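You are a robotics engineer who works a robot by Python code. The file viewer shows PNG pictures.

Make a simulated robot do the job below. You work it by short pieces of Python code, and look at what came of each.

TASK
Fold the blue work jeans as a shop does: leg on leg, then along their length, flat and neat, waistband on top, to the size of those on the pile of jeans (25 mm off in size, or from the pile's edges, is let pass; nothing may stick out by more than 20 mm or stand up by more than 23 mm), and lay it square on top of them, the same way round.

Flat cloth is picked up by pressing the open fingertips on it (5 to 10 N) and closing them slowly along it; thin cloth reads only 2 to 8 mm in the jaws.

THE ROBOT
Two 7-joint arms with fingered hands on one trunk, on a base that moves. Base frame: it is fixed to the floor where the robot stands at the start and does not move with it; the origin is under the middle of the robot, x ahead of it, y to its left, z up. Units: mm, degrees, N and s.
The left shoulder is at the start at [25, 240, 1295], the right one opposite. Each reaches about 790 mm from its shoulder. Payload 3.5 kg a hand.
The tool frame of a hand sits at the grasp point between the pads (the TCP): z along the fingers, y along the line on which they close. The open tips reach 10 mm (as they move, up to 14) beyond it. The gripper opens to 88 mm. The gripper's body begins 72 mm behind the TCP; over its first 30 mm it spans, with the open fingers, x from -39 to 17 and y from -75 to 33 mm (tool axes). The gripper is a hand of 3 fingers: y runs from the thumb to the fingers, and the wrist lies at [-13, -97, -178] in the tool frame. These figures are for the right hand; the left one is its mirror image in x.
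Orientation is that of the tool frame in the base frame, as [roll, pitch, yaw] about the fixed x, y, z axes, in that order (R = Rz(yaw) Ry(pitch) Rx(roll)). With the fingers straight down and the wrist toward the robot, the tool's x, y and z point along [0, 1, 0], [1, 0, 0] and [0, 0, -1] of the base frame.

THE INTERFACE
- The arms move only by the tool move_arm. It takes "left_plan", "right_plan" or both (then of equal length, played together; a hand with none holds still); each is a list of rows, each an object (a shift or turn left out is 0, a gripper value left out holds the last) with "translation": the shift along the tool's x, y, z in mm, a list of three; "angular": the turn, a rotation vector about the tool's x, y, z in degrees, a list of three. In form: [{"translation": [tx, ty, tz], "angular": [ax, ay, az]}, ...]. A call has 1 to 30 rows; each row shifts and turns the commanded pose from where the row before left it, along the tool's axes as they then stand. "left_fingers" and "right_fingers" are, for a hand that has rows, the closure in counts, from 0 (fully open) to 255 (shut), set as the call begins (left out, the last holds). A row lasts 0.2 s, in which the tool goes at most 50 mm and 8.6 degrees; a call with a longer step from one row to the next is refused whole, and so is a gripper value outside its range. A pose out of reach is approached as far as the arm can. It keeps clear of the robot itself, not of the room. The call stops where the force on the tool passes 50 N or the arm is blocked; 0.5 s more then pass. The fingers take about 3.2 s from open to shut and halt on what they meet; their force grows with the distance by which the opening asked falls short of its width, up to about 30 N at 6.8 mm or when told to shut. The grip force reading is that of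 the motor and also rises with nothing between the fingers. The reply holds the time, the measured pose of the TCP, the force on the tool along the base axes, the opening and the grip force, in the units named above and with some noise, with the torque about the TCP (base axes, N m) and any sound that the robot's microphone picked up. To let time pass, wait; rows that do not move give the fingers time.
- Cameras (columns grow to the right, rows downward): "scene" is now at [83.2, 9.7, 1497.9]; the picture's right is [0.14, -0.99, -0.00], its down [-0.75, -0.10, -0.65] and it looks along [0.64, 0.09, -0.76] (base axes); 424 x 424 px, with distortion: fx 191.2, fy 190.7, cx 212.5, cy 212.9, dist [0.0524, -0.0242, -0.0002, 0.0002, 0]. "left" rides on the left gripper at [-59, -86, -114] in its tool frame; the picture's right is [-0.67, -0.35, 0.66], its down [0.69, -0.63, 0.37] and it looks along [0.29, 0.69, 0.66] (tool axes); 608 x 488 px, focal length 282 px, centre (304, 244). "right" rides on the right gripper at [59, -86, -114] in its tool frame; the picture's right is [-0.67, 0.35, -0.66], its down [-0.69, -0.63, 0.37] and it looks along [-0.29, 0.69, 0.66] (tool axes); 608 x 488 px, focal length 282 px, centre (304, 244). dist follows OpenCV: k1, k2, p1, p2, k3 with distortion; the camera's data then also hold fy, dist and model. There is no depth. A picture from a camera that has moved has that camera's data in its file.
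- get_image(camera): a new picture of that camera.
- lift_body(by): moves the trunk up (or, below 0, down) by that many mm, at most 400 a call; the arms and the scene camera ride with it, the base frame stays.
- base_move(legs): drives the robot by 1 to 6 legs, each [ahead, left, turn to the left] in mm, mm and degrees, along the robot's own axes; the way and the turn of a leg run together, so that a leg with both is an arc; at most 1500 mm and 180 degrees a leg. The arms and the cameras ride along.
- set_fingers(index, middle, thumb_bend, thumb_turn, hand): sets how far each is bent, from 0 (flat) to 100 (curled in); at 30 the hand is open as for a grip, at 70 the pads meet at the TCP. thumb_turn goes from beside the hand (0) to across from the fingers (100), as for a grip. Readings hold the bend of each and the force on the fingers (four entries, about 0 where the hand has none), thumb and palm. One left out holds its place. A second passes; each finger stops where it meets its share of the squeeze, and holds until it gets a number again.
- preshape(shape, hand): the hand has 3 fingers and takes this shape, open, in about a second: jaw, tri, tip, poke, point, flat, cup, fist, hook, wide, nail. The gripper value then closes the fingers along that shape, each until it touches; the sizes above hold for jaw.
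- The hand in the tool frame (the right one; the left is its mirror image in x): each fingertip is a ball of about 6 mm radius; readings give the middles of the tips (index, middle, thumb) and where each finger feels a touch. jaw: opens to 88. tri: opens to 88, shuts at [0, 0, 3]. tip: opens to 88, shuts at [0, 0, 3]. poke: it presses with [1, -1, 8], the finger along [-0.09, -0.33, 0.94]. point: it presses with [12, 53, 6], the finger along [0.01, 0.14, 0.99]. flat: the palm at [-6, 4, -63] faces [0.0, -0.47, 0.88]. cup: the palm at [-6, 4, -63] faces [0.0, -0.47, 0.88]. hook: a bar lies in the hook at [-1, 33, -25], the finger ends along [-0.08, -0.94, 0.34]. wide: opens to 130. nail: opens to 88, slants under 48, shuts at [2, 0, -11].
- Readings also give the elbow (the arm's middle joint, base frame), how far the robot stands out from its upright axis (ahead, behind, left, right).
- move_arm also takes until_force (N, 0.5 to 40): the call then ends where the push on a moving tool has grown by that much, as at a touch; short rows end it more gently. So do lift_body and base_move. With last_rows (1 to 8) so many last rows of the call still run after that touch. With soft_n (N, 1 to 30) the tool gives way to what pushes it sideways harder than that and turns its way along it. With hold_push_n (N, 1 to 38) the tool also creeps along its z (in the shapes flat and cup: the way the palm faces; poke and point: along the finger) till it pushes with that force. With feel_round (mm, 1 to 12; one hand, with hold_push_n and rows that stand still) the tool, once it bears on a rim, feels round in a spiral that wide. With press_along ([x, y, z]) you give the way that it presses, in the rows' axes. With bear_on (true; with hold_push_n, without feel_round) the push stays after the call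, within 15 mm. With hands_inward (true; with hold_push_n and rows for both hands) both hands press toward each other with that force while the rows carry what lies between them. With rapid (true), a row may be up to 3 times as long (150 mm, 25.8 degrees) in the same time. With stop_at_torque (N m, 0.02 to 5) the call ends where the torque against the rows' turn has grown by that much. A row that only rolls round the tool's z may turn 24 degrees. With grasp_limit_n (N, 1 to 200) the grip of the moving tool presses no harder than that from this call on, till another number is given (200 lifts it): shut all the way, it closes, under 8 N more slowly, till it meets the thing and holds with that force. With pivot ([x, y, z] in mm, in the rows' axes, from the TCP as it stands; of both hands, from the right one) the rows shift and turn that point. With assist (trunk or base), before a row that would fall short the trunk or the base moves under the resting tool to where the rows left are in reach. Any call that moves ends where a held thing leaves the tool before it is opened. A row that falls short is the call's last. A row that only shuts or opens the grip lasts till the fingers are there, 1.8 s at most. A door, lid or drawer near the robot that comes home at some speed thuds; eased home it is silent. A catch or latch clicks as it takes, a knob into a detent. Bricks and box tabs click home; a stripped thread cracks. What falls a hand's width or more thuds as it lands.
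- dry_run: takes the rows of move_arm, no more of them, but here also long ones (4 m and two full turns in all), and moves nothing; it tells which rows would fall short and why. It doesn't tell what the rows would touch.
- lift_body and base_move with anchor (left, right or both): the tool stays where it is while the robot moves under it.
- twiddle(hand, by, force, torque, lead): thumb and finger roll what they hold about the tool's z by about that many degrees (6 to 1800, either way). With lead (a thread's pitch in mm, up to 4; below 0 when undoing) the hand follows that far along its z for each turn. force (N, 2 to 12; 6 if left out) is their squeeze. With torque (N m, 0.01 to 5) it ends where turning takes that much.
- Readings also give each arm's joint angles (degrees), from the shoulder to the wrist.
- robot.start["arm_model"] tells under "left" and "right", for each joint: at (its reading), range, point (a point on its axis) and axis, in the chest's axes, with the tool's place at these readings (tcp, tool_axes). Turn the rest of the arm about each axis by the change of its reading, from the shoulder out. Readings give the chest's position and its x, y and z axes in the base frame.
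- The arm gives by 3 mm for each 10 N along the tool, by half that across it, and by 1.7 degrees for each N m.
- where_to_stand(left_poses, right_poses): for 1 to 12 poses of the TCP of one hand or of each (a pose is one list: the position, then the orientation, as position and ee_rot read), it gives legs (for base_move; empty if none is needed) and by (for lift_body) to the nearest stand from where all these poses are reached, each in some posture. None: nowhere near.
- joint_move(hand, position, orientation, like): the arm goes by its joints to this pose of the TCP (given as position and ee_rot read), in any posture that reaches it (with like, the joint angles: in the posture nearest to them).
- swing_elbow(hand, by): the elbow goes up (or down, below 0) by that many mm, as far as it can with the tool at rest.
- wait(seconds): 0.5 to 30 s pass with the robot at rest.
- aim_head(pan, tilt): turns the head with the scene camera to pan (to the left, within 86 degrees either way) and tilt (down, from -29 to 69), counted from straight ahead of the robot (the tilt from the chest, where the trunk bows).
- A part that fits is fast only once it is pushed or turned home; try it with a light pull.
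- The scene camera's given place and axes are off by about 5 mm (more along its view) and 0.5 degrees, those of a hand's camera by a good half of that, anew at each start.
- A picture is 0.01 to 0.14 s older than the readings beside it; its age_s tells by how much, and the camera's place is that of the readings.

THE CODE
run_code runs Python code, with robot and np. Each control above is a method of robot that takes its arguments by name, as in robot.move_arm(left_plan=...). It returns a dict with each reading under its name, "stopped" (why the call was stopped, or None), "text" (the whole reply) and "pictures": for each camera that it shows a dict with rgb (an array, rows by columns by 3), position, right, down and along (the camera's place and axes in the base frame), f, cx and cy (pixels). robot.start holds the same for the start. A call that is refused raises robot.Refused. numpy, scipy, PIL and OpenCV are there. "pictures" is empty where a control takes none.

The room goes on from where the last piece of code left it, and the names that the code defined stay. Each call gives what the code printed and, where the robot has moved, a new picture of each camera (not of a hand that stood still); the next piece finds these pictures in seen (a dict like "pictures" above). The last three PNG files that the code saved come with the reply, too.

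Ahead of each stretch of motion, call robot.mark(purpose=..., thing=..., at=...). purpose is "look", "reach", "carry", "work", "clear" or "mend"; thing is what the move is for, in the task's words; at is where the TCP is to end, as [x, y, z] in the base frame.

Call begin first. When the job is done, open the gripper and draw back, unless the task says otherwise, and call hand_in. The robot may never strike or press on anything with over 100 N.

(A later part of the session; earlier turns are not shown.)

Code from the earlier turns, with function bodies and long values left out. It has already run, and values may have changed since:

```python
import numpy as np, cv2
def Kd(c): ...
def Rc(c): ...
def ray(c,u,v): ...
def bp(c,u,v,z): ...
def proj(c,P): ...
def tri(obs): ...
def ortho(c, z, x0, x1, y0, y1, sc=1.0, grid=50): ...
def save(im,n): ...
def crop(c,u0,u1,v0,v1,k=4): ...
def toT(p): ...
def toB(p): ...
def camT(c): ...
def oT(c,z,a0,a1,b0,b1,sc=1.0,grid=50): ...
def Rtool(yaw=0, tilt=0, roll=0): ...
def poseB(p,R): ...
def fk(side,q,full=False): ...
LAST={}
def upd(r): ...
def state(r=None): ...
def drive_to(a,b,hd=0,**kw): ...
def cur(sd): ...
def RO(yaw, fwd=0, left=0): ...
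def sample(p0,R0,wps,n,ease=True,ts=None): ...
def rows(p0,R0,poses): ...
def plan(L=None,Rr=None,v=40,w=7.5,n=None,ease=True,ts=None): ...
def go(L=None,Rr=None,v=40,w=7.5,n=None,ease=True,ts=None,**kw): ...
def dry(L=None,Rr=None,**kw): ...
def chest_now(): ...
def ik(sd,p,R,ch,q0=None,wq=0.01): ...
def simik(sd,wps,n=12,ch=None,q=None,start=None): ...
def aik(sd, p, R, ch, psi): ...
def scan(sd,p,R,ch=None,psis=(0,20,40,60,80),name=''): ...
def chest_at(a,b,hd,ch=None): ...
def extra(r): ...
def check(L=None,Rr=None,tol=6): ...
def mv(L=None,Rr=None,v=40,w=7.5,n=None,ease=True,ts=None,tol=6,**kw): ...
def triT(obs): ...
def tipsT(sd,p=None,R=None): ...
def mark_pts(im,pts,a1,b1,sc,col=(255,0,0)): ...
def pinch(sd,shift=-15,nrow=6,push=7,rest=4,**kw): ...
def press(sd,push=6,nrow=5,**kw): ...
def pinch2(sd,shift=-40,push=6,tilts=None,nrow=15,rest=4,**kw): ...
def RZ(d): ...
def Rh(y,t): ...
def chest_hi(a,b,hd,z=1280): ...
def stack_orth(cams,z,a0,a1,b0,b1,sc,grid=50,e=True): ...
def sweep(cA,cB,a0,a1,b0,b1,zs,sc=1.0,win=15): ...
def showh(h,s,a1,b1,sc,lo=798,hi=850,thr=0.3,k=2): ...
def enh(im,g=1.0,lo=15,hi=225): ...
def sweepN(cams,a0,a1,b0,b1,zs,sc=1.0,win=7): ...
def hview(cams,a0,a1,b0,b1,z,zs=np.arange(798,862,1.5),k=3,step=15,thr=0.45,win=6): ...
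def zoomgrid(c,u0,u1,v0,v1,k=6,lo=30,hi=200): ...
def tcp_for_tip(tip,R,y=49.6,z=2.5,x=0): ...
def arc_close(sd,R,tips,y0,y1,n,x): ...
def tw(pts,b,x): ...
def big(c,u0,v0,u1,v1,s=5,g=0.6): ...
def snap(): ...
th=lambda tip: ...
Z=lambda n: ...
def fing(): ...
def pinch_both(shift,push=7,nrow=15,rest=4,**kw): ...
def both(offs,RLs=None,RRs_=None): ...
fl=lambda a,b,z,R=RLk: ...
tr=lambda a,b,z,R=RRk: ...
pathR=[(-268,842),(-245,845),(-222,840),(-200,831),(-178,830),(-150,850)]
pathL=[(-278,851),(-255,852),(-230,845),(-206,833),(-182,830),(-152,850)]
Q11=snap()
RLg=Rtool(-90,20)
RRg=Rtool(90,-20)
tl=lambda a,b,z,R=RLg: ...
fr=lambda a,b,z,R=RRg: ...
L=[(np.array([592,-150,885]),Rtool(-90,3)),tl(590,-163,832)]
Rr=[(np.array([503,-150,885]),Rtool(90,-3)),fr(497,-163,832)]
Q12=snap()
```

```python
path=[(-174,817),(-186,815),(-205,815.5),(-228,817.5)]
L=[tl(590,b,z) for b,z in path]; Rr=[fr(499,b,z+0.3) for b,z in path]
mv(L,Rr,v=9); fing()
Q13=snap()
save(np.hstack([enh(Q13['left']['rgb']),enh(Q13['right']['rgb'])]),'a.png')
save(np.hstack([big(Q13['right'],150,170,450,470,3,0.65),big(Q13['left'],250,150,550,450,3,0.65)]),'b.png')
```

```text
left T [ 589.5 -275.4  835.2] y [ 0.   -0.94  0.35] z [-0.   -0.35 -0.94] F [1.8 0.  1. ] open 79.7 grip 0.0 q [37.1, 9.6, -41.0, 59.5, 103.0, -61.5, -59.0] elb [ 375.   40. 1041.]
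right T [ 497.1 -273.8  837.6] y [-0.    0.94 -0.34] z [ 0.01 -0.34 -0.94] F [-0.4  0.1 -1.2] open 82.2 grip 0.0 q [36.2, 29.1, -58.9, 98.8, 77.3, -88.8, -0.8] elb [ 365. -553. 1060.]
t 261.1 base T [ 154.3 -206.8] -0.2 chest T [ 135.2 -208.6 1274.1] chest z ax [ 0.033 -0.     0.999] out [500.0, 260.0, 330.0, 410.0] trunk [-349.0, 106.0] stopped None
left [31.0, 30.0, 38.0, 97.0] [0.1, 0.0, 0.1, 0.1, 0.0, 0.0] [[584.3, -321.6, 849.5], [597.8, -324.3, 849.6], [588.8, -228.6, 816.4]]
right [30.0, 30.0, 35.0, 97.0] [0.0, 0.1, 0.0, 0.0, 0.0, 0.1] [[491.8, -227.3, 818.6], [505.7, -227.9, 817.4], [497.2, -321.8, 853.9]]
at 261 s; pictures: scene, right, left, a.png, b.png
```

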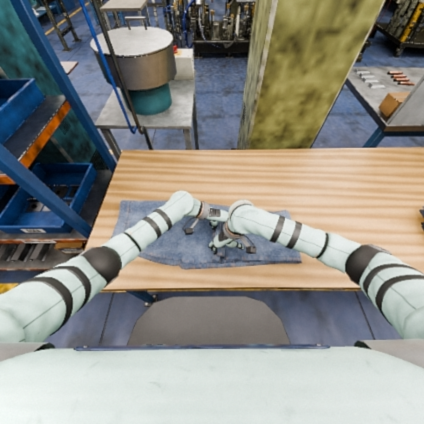

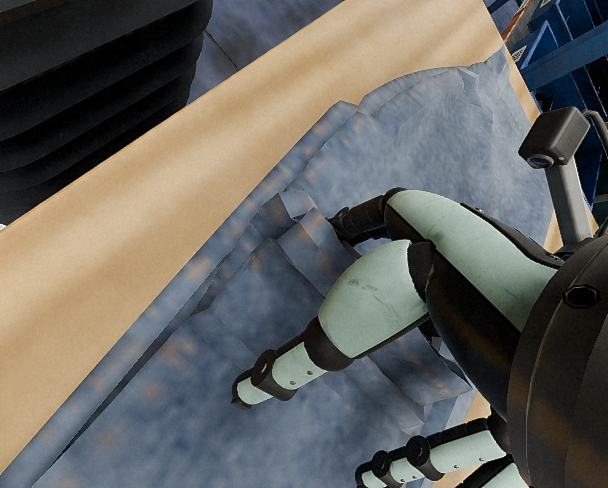

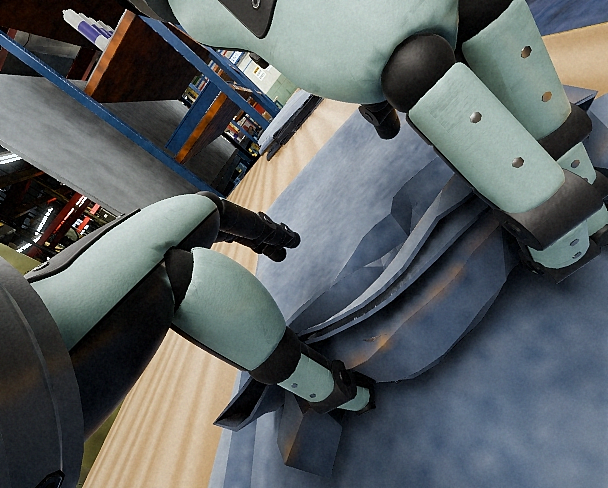

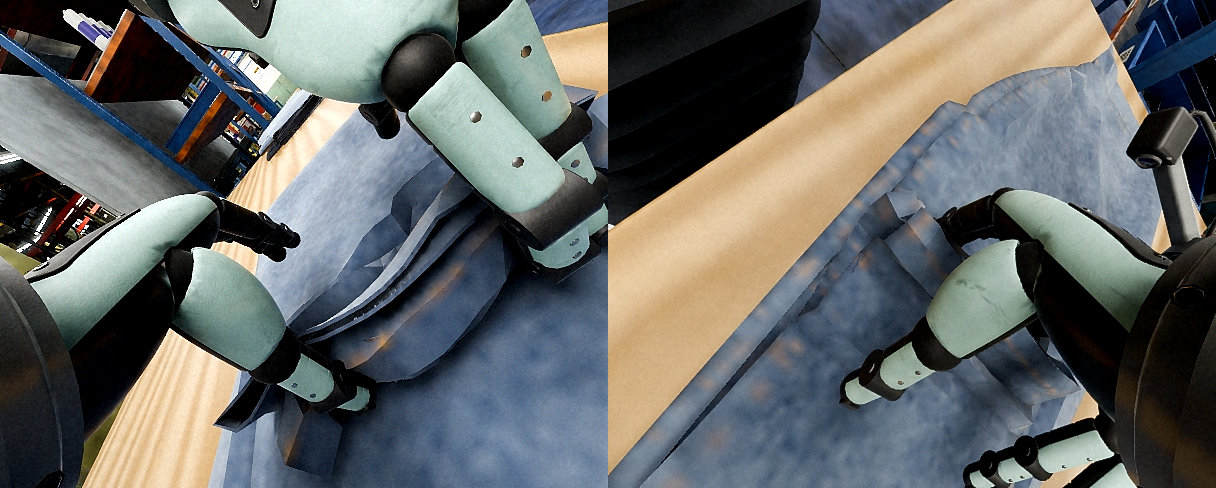

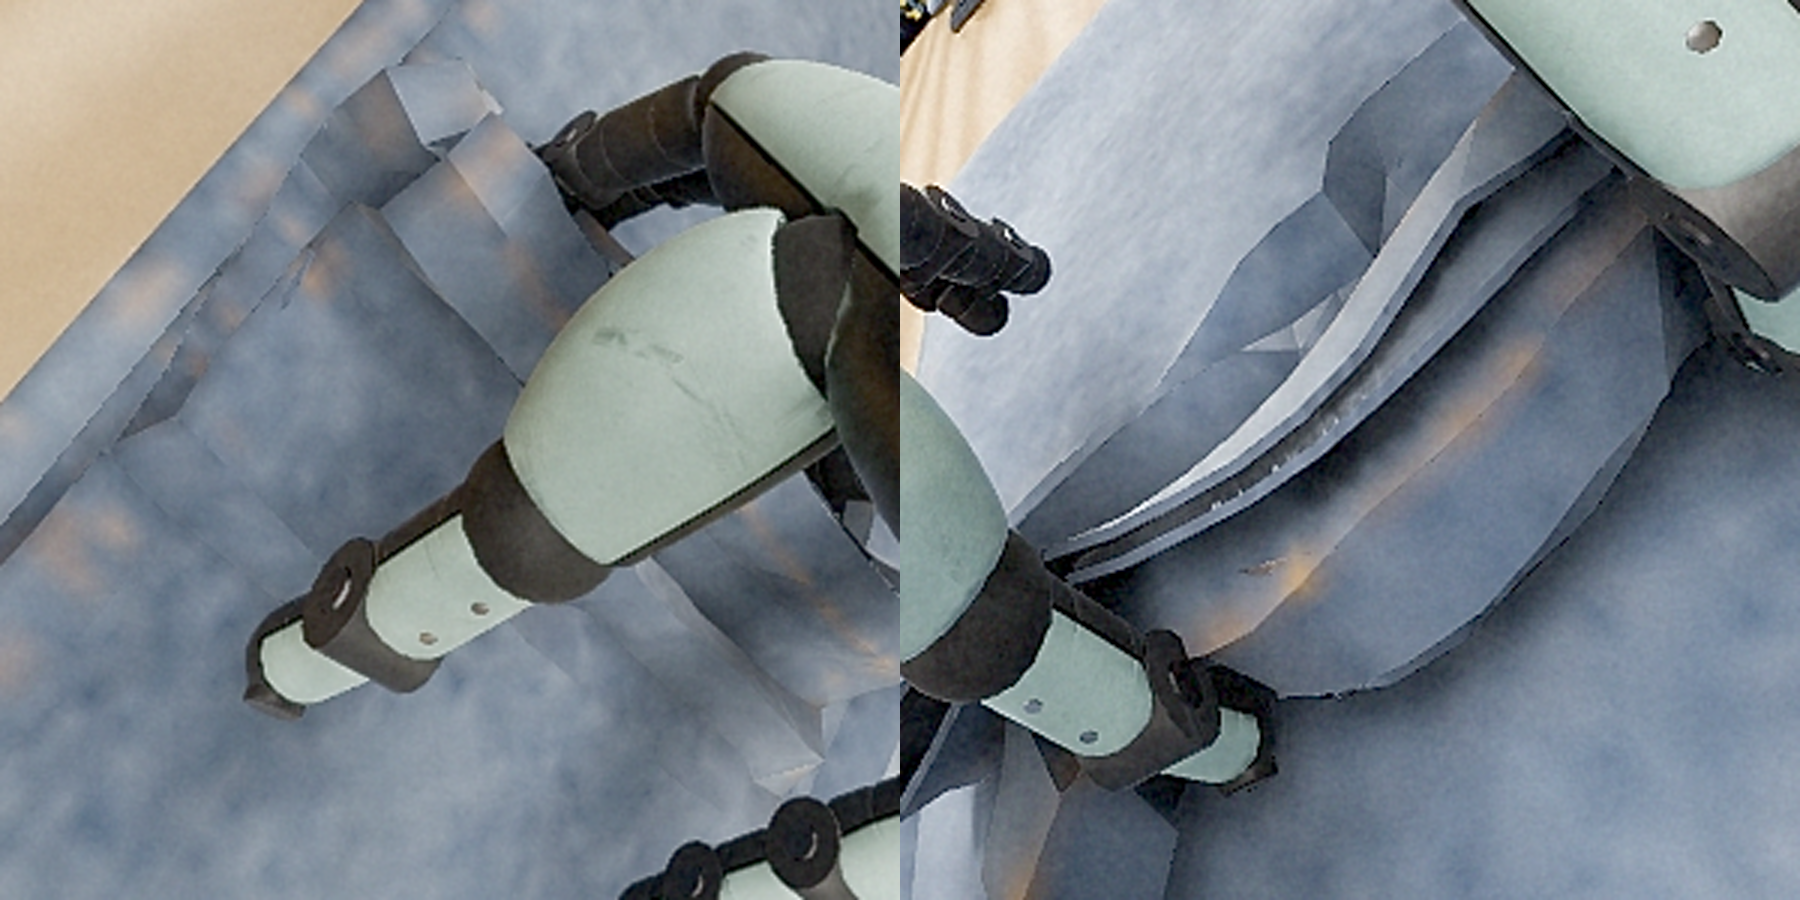

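```python
n=15
def close_keep(sd,R,tip0,tip1,y0,y1,x,n=15,z=2.5,rest=4):
    p0,R0_=cur(sd)
    tip0=np.array(tip0,float); tip1=np.array(tip1,float)
    return rows(p0,R0_,[(tcp_for_tip(tip0+(tip1-tip0)*(i+1)/n,R,y0+(y1-y0)*(i+1)/n,z,x),R) for i in range(n)])+Z(rest)
plL=close_keep('left',RLg,[589,-228.6,816.5],[589,-233,820],-50,-9,0.3,z=2)
plR=close_keep('right',RRg,[499,-227.6,818],[499,-233,820.5],49.6,9,-2,z=2.7)
r=upd(robot.move_arm(left_plan=plL,right_plan=plR,left_fingers=255,right_fingers=255)); extra(r); state(); fing()
Q14=snap()
save(np.hstack([big(Q14['right'],150,170,450,470,3,0.65),big(Q14['left'],200,130,500,430,3,0.65)]),'b.png')
```

```text
left T [ 588.2 -240.2  825.3] y [ 0.   -0.94  0.34] z [-0.   -0.34 -0.94] F [ 1.2 -1.1  3.3] open 18.2 grip 10.1 q [34.7, 13.1, -39.7, 61.3, 105.2, -63.9, -60.9] elb [ 365.   61. 1037.]
right T [ 497.1 -241.1  825.5] y [ 0.    0.94 -0.34] z [-0.   -0.34 -0.94] F [-0.5 -1.2  0.4] open 0.0 grip 30.0 q [37.0, 22.9, -59.8, 93.0, 74.9, -88.4, -0.1] elb [ 369. -522. 1051.]
t 267.2 base T [ 154.3 -206.8] -0.2 chest T [ 135.  -208.4 1274.3] chest z ax [ 0.033 -0.     1.   ] out [500.0, 260.0, 350.0, 380.0] trunk [-349.0, 106.0] stopped None
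left [32.0, 69.0, 70.0, 100.0] [0.1, 0.0, 0.0, 0.0, 0.0, 0.0] [[583.0, -285.9, 837.8], [597.7, -246.2, 822.8], [587.3, -232.5, 818.4]]
right [70.0, 71.0, 67.0, 100.0] [0.1, 0.0, 0.0, 0.1, 0.0, 0.0] [[491.8, -240.2, 822.3], [506.1, -240.7, 820.4], [497.0, -253.2, 825.6]]
at 267 s; pictures: scene, right, left, b.png
```

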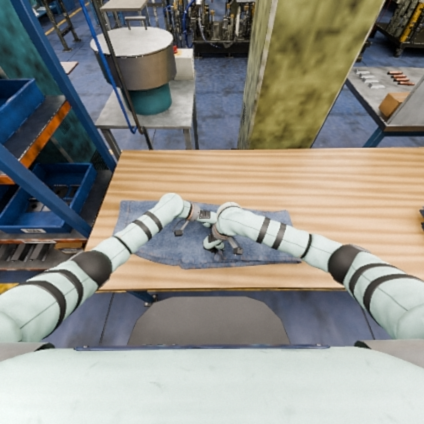

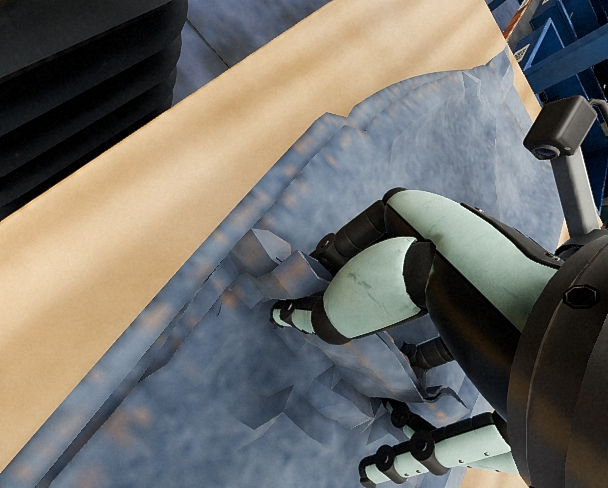

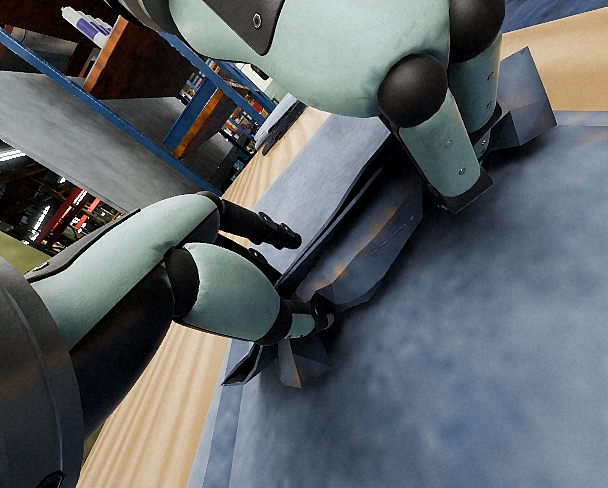

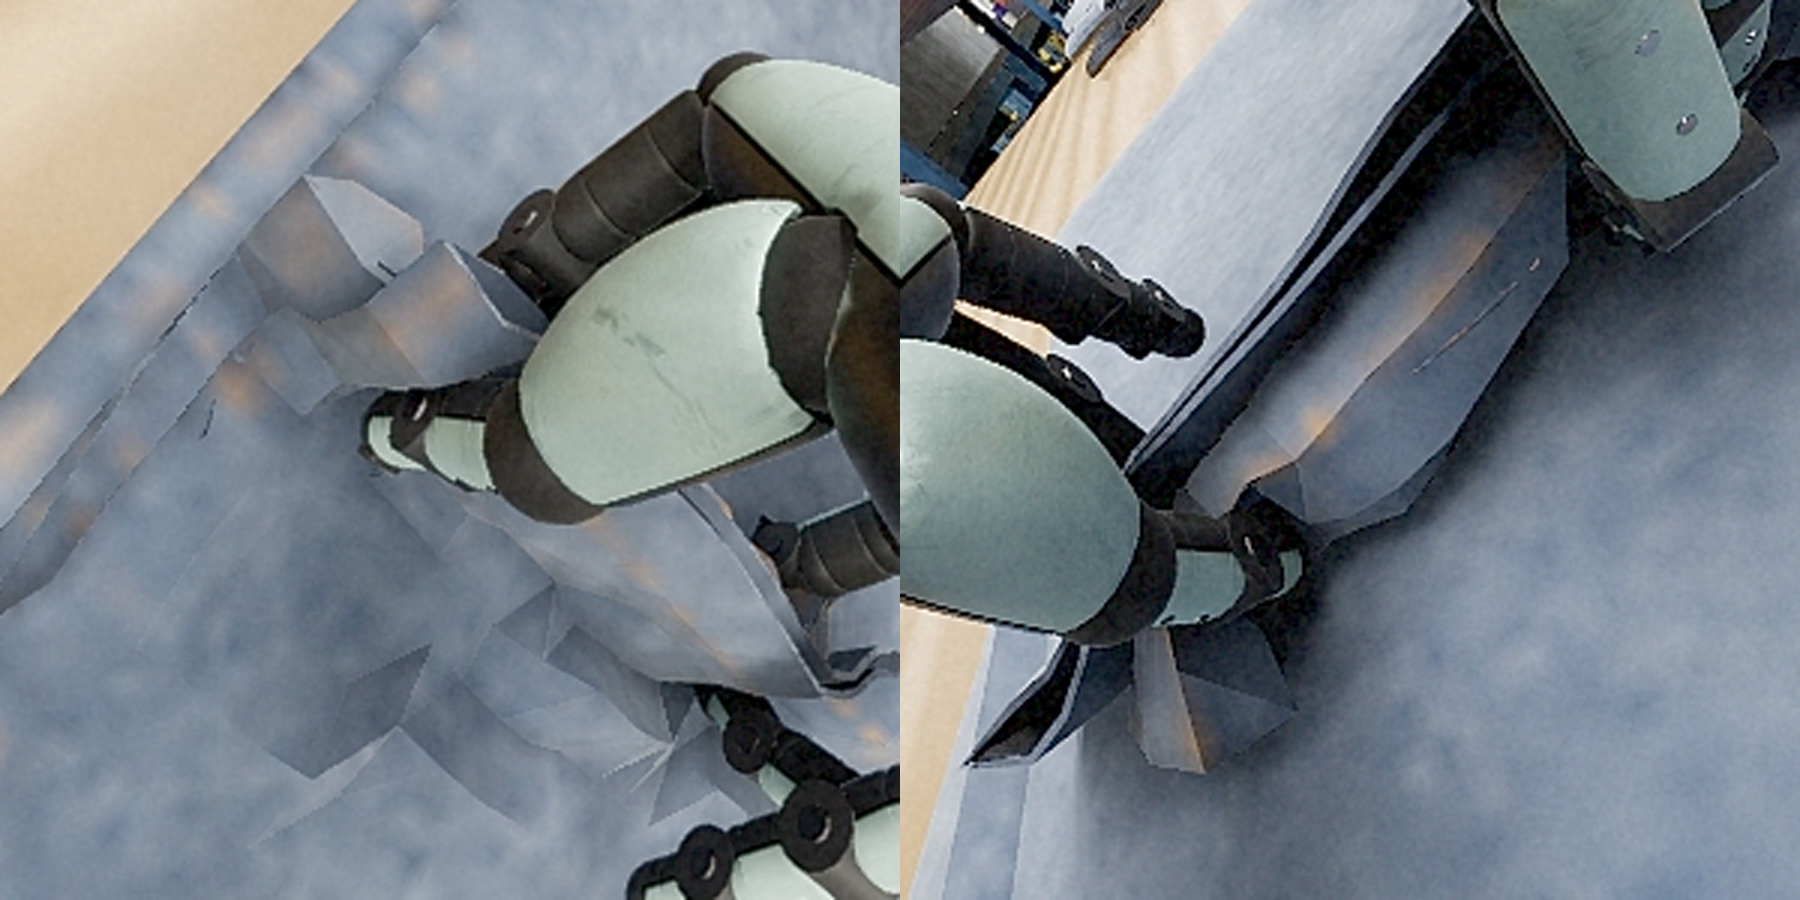

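```python
r=upd(robot.move_arm(left_plan=Z(8),left_fingers=255)); extra(r); fing(); print(LAST['left_opening'],LAST['left_finger_force'])
L,Rr=both([[0,-6,35],[0,-40,120],[0,-105,207]])
mv(L,Rr,v=25); fing()
Q15=snap()
save(np.hstack([enh(Q15['left']['rgb']),enh(Q15['right']['rgb'])]),'a.png')
```

```text
left [51.0, 73.0, 70.0, 100.0] [0.1, 0.1, 0.0, 0.1, 0.0, 0.0] [[584.1, -267.2, 829.9], [597.0, -236.8, 822.5], [580.6, -254.3, 834.5]]
right [70.0, 71.0, 67.0, 100.0] [0.0, 0.0, 0.0, 0.0, 0.0, 0.1] [[492.0, -240.4, 822.3], [506.3, -240.8, 820.4], [497.2, -253.3, 825.6]]
0.0 30.5
left T [ 587.9 -347.  1031.8] y [-0.   -0.94  0.34] z [-0.   -0.34 -0.94] F [-2.3 -0.8 -1. ] open 0.0 grip 30.3 q [54.2, 13.6, -45.3, 82.5, 96.7, -66.4, -17.3] elb [ 439.   38. 1111.]
right T [ 497.  -347.2 1032.4] y [ 0.    0.94 -0.34] z [-0.   -0.34 -0.94] F [ 1.8 -1.1 -0.5] open 0.0 grip 29.7 q [51.3, 51.3, -47.9, 123.0, 112.3, -105.5, 17.0] elb [ 399. -636. 1177.]
t 271.9 base T [ 154.3 -206.8] -0.2 chest T [ 135.7 -209.8 1274.4] chest z ax [ 0.034 -0.001  0.999] out [500.0, 260.0, 320.0, 500.0] trunk [-349.0, 106.0] stopped None
left [51.0, 76.0, 70.0, 100.0] [0.1, 0.0, 0.0, 0.0, 0.0, 0.0] [[583.9, -373.7, 1036.2], [595.5, -336.2, 1030.6], [580.3, -361.2, 1041.1]]
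right [70.0, 71.0, 67.0, 100.0] [0.0, 0.0, 0.0, 0.1, 0.0, 0.0] [[491.7, -346.3, 1029.2], [506.0, -346.8, 1027.3], [496.9, -359.3, 1032.6]]
at 272 s; pictures: scene, right, left, a.png
```

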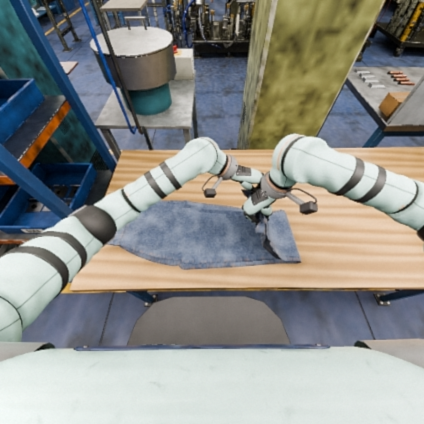

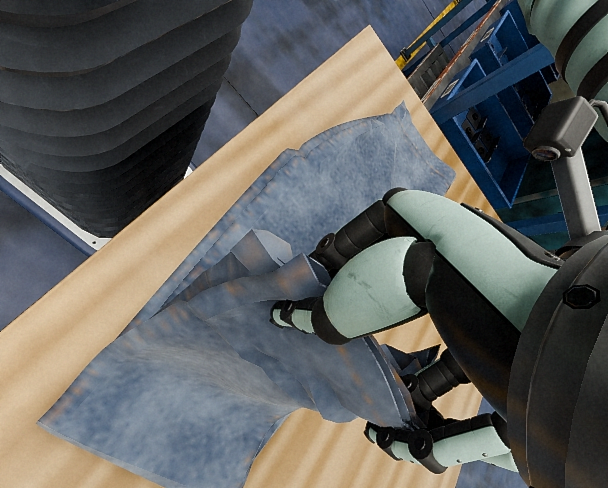

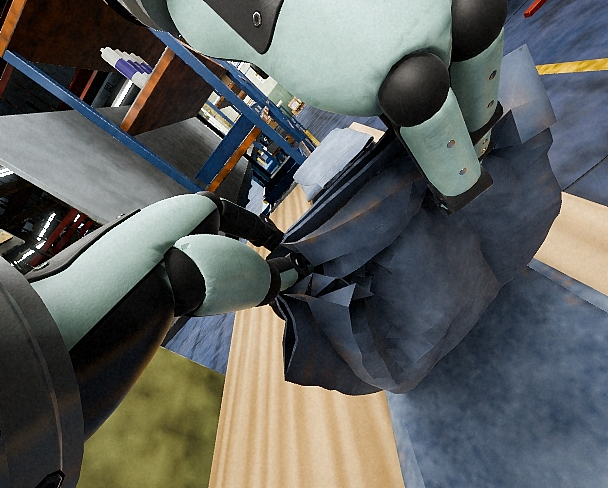

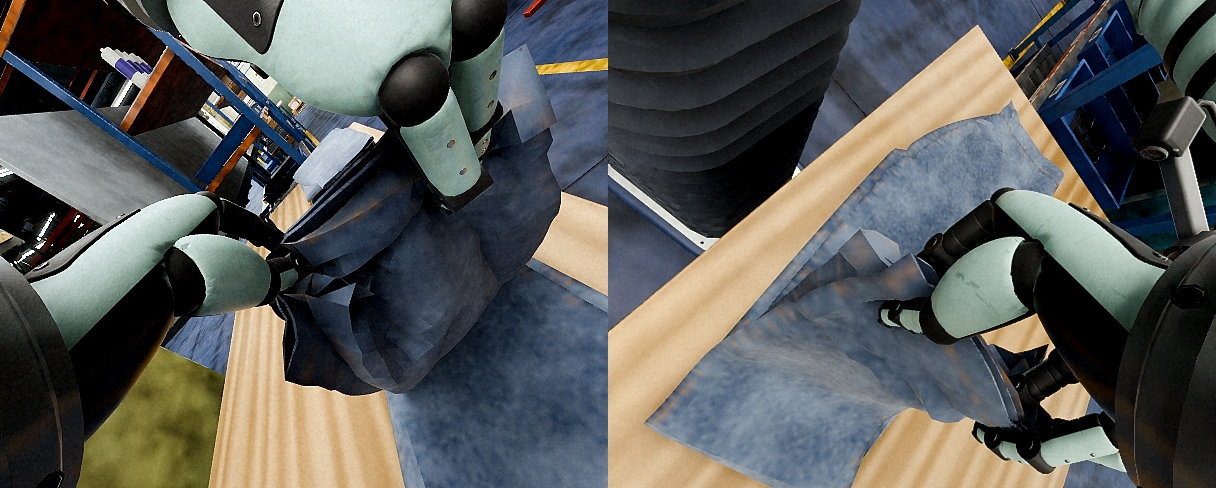

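```python
r=drive_to(152,-207-170,-0.2); extra(r); state()
pL,_=cur('left'); db=-522-pL[1]
L,Rr=both([[0,db,58],[0,db-35,50],[0,db-62,18]])
simik('left',L,3); simik('right',Rr,3)
mv(L,Rr,v=18); fing()
Q16=snap()
save(np.hstack([enh(Q16['left']['rgb']),enh(Q16['right']['rgb'])]),'a.png')
save(enh(oT(Q16['scene'],812,330,900,-800,260,1.2,50)),'b.png')
```

```text
left T [ 586.5 -516.4 1031.7] y [-0.   -0.94  0.34] z [-0.   -0.34 -0.94] F [-3.6  0.3  1.9] open 0.0 grip 30.1 q [54.3, 13.6, -45.2, 82.4, 96.8, -66.5, -17.5] elb [ 437. -131. 1111.]
right T [ 495.1 -516.4 1032. ] y [-0.    0.94 -0.34] z [-0.01 -0.34 -0.94] F [ 3.2 -0.3 -1.1] open 0.0 grip 29.8 q [51.4, 51.2, -48.0, 123.0, 112.2, -105.5, 17.1] elb [ 398. -804. 1177.]
t 274.6 base T [ 151.8 -375.7] 0.0 chest T [ 133.8 -379.8 1274.4] chest z ax [ 0.034 -0.003  0.999] out [500.0, 260.0, 320.0, 500.0] trunk [-349.0, 105.0] stopped None
left [ 587. -520. 1086.] [ 60.  15. -44.  85. 100. -69. -10.] 0.3 [ 457. -134. 1140.]
left [ 587. -554. 1083.] [ 62.  10. -45.  79.  97. -67. -11.] 0.3 [ 458. -164. 1145.]
left [ 587. -584. 1050.] [ 62.   4. -47.  71.  94. -64. -17.] 0.5 [ 449. -193. 1136.]
right [ 495. -520. 1087.] [  59.   55.  -46.  124.  122. -107.   20.] 0.4 [ 411. -811. 1216.]
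right [ 495. -554. 1083.] [  54.   60.  -43.  125.  124. -107.   15.] 0.4 [ 387. -835. 1218.]
right [ 495. -584. 1050.] [  46.   63.  -40.  125.  119. -105.    7.] 0.5 [ 358. -853. 1199.]
left T [ 586.3 -582.1 1050. ] y [-0.   -0.94  0.34] z [-0.   -0.34 -0.94] F [-3.8 -0.3  0.7] open 0.0 grip 29.8 q [61.8, 4.3, -46.8, 71.9, 94.1, -63.4, -16.3] elb [ 448. -188. 1135.]
right T [ 494.8 -582.7 1050. ] y [-0.    0.94 -0.34] z [-0.01 -0.34 -0.94] F [ 2.1 -0.9 -0.8] open 0.0 grip 29.4 q [46.2, 63.3, -40.5, 125.1, 119.4, -104.1, 7.4] elb [ 356. -852. 1202.]
t 277.6 base T [ 151.9 -375.4] 0.0 chest T [ 133.8 -378.3 1273.9] chest z ax [ 0.034 -0.002  0.999] out [500.0, 260.0, 300.0, 550.0] trunk [-349.0, 105.0] stopped None
left [51.0, 76.0, 70.0, 100.0] [0.0, 0.1, 0.0, 0.0, 0.0, 0.1] [[582.3, -608.8, 1054.4], [593.9, -571.3, 1048.8], [578.7, -596.4, 1059.3]]
right [70.0, 71.0, 67.0, 100.0] [0.0, 0.0, 0.0, 0.0, 0.1, 0.1] [[489.5, -581.9, 1046.8], [503.8, -582.3, 1044.9], [494.7, -594.8, 1050.2]]
at 278 s; pictures: scene, right, left, a.png, b.png
```

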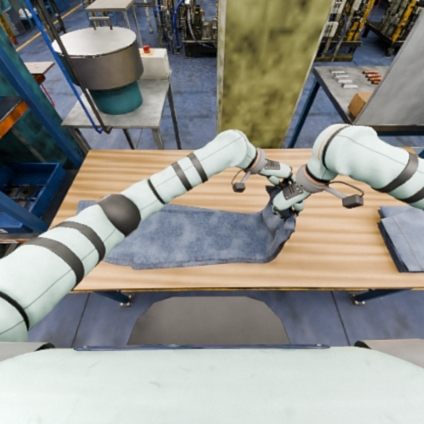

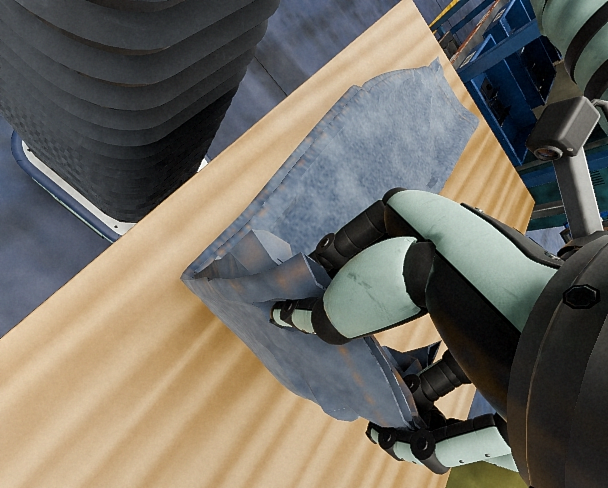

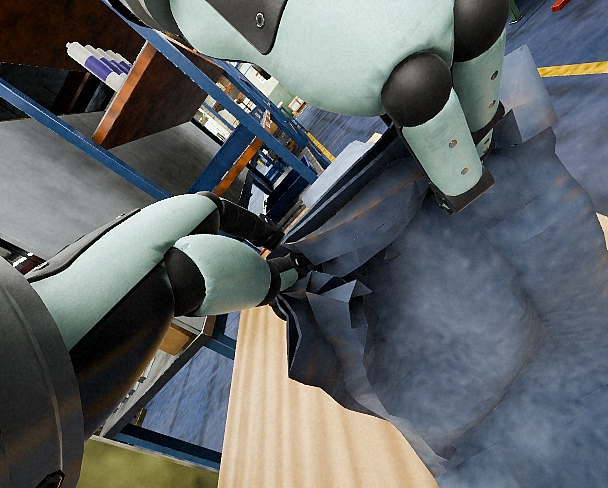

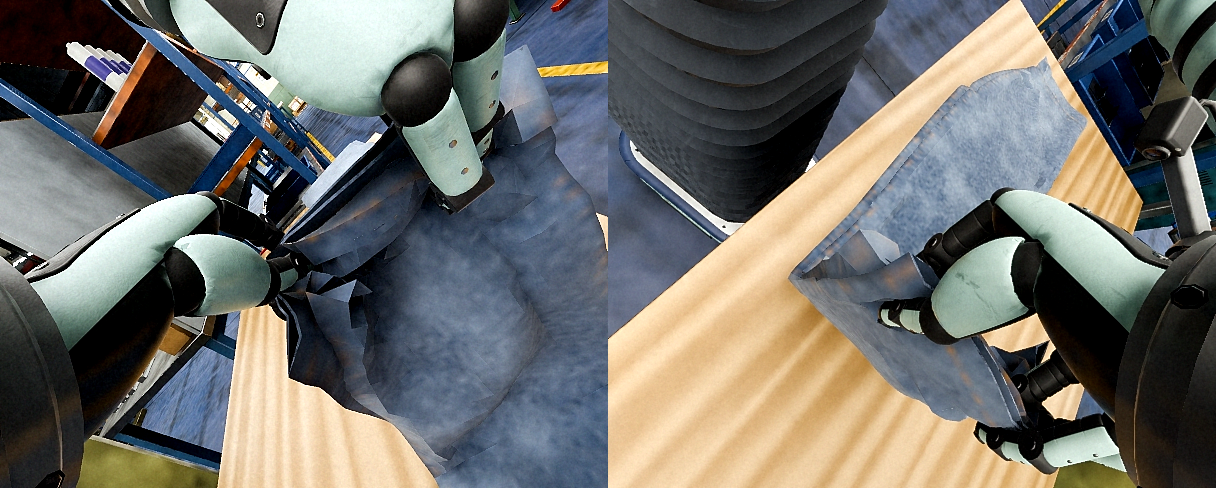

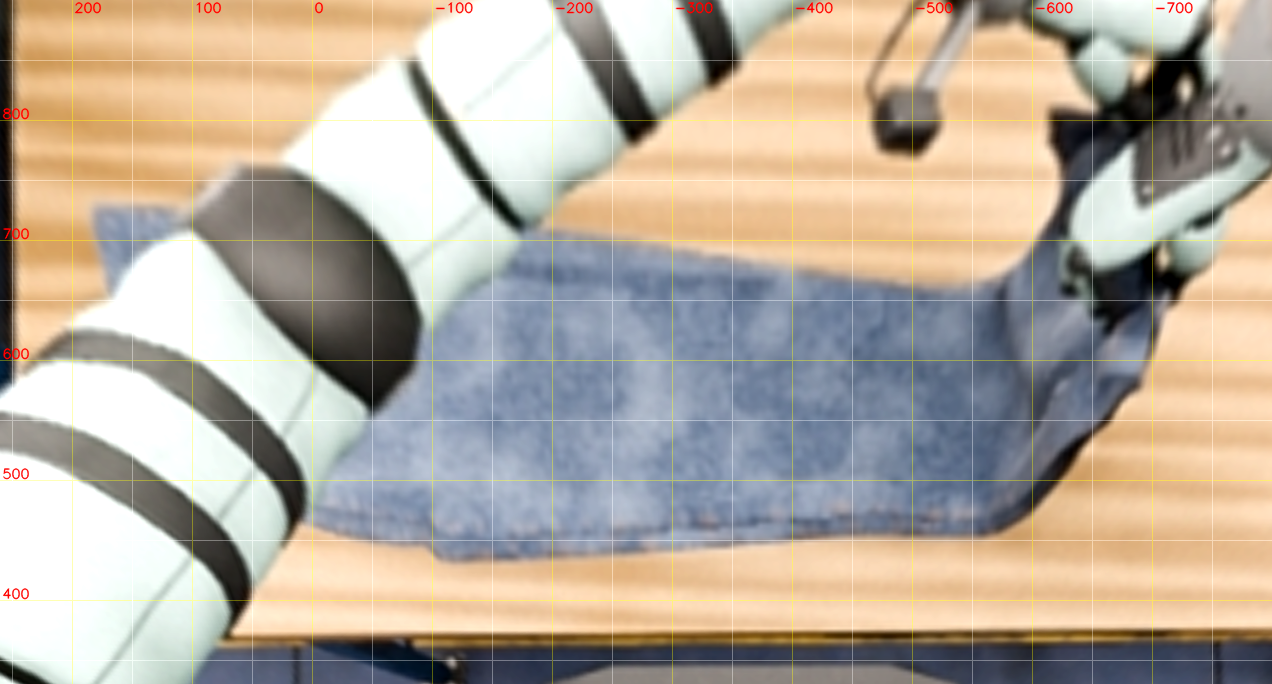

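```python
robot.mark(purpose='work',thing='fold the hems of the blue work jeans over',at=[float(x) for x in toB([545,-325,840])])
pL,_=cur('left')
L,Rr=both([[2,b-pL[1],z-pL[2]] for b,z in [(-545,1025),(-470,990),(-400,938),(-350,885),(-328,846)]])
mv(L,Rr,v=22); fing()
Q17=snap()
save(np.hstack([enh(Q17['left']['rgb']),enh(Q17['right']['rgb'])]),'a.png')
save(enh(oT(Q17['scene'],815,330,900,-800,260,1.2,50)),'b.png')
```

```text
left T [ 587.7 -327.4  845.8] y [-0.   -0.94  0.34] z [-0.   -0.34 -0.94] F [-2.6 -0.2  1.6] open 0.0 grip 30.3 q [31.4, 24.6, -37.4, 70.8, 112.9, -69.9, -59.4] elb [ 351.  -45. 1044.]
right T [ 496.5 -326.6  845.8] y [-0.    0.94 -0.35] z [-0.01 -0.35 -0.94] F [ 2.2 -2.8  0.2] open 0.0 grip 30.2 q [44.8, 11.1, -63.3, 84.1, 75.1, -90.0, 6.9] elb [ 395. -621. 1063.]
t 282.4 base T [ 151.9 -375.4] 0.0 chest T [ 133.3 -375.4 1274.2] chest z ax [0.033 0.001 0.999] out [500.0, 260.0, 410.0, 310.0] trunk [-349.0, 105.0] stopped None
left [50.0, 76.0, 70.0, 100.0] [0.0, 0.0, 0.0, 0.1, 0.0, 0.1] [[583.8, -354.1, 850.3], [595.4, -316.6, 844.5], [580.1, -341.6, 855.2]]
right [70.0, 71.0, 67.0, 100.0] [0.0, 0.0, 0.0, 0.0, 0.1, 0.1] [[491.2, -325.8, 842.6], [505.5, -326.3, 840.7], [496.4, -338.7, 846.0]]
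at 282 s; pictures: scene, right, left, a.png, b.png
```

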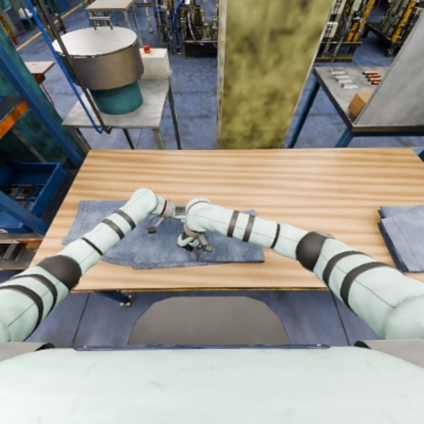

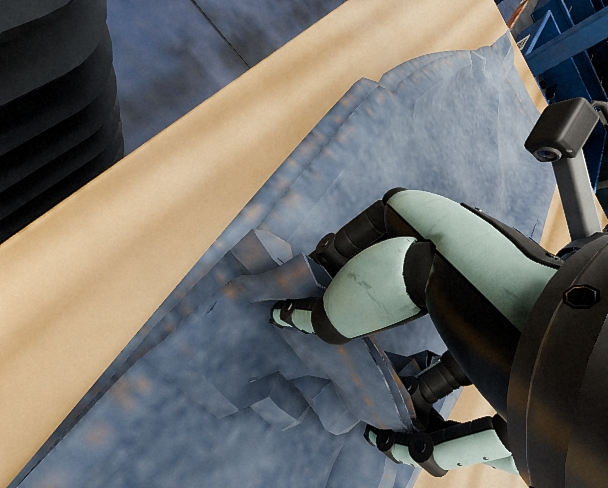

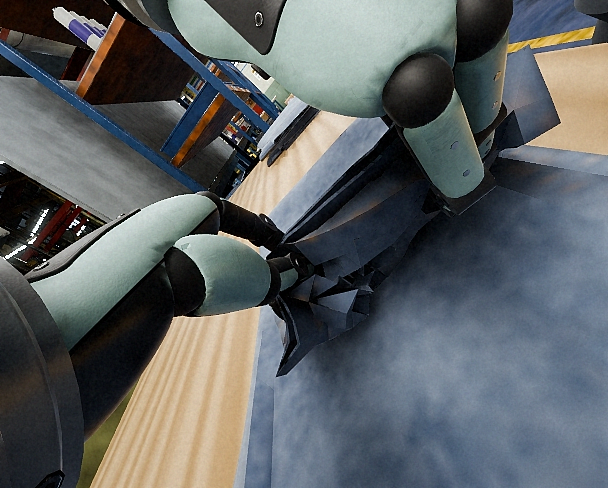

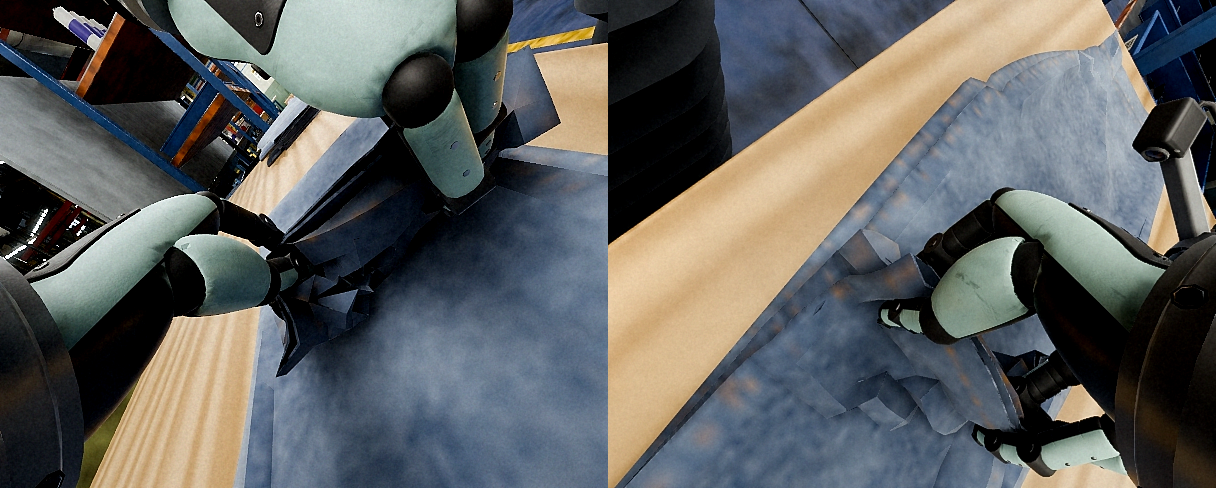

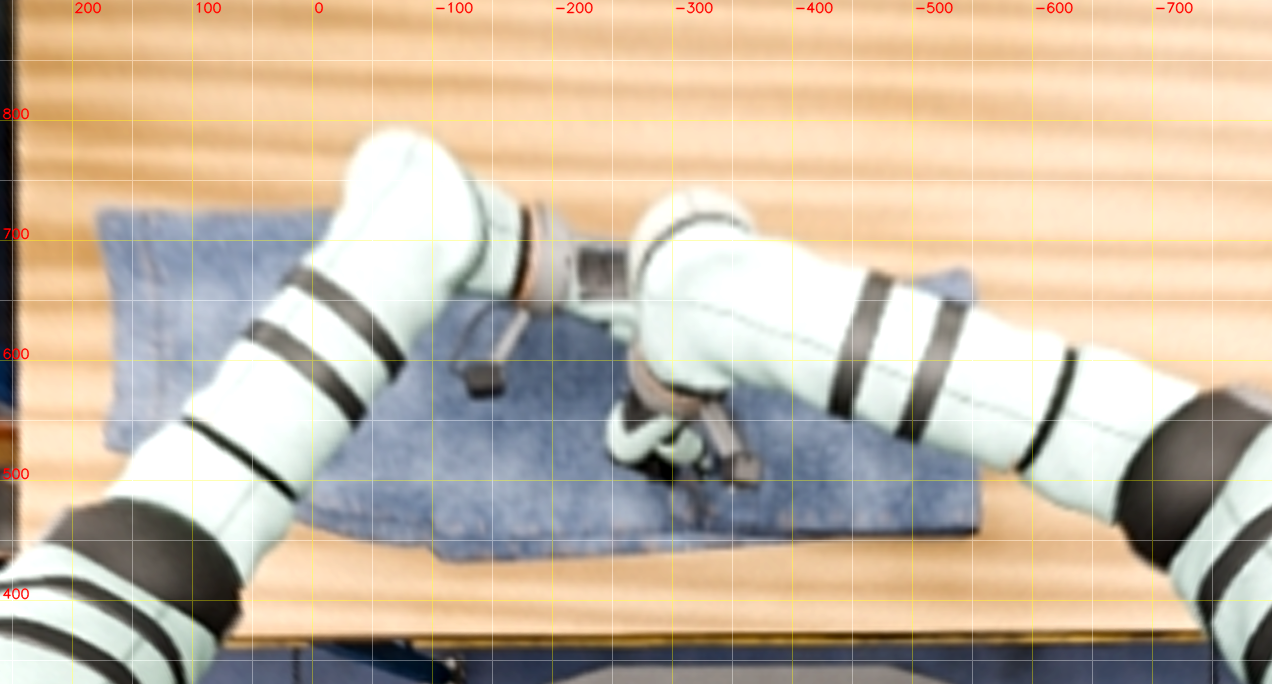

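```python
L,Rr=both([[0,9,-2]]); mv(L,Rr,n=3)
robot.mark(purpose='clear',thing='hems of the blue work jeans',at=[float(x) for x in toB([545,-290,856])])
L,Rr=both([[0,28,10]])
mv(L,Rr,n=15,ease=False,left_fingers=0,right_fingers=0); fing()
Q18=snap()
save(np.hstack([enh(Q18['left']['rgb']),enh(Q18['right']['rgb'])]),'a.png')
save(np.hstack([big(Q18['right'],130,188,430,488,3,0.65),big(Q18['left'],220,130,520,430,3,0.65)]),'b.png')
```

```text
left T [ 588.8 -317.9  843.8] y [-0.   -0.94  0.34] z [-0.   -0.34 -0.94] F [-3.8 -0.9  0. ] open 0.0 grip 30.1 q [31.1, 25.3, -36.8, 70.1, 114.1, -71.0, -60.6] elb [ 350.  -40. 1044.]
right T [ 497.1 -317.9  843.9] y [ 0.    0.94 -0.35] z [-0.   -0.35 -0.94] F [ 2.2 -3.   1. ] open 0.0 grip 30.2 q [45.3, 9.6, -63.5, 82.2, 74.6, -89.3, 6.6] elb [ 396. -612. 1064.]
t 283.5 base T [ 151.9 -375.4] 0.0 chest T [ 133.3 -375.4 1274.2] chest z ax [0.033 0.    0.999] out [510.0, 260.0, 410.0, 310.0] trunk [-349.0, 105.0] stopped None
left T [ 588.8 -290.6  854.4] y [-0.   -0.94  0.34] z [-0.   -0.34 -0.94] F [ 0.7 -0.9 -0.3] open 86.1 grip 0.0 q [30.1, 29.0, -35.4, 72.8, 116.7, -73.3, -59.8] elb [ 345.  -21. 1049.]
right T [ 497.2 -290.3  854.6] y [ 0.    0.94 -0.35] z [-0.   -0.35 -0.94] F [ 0.8 -1.1 -0.5] open 80.3 grip 0.1 q [47.8, 5.3, -63.5, 78.6, 74.9, -90.0, 8.2] elb [ 401. -587. 1071.]
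t 287.5 base T [ 151.9 -375.4] 0.0 chest T [ 133.3 -374.9 1274.2] chest z ax [0.033 0.001 0.999] out [510.0, 260.0, 430.0, 300.0] trunk [-349.0, 105.0] stopped None
left [31.0, 30.0, 30.0, 97.0] [0.0, 0.0, 0.0, 0.0, 0.1, 0.0] [[584.0, -338.8, 869.5], [597.8, -338.4, 868.3], [588.5, -243.4, 837.1]]
right [31.0, 30.0, 37.0, 97.0] [0.0, 0.0, 0.0, 0.0, 0.0, 0.0] [[492.0, -246.2, 835.5], [506.4, -245.4, 833.0], [496.9, -337.6, 871.0]]
at 288 s; pictures: scene, right, left, a.png, b.png
```

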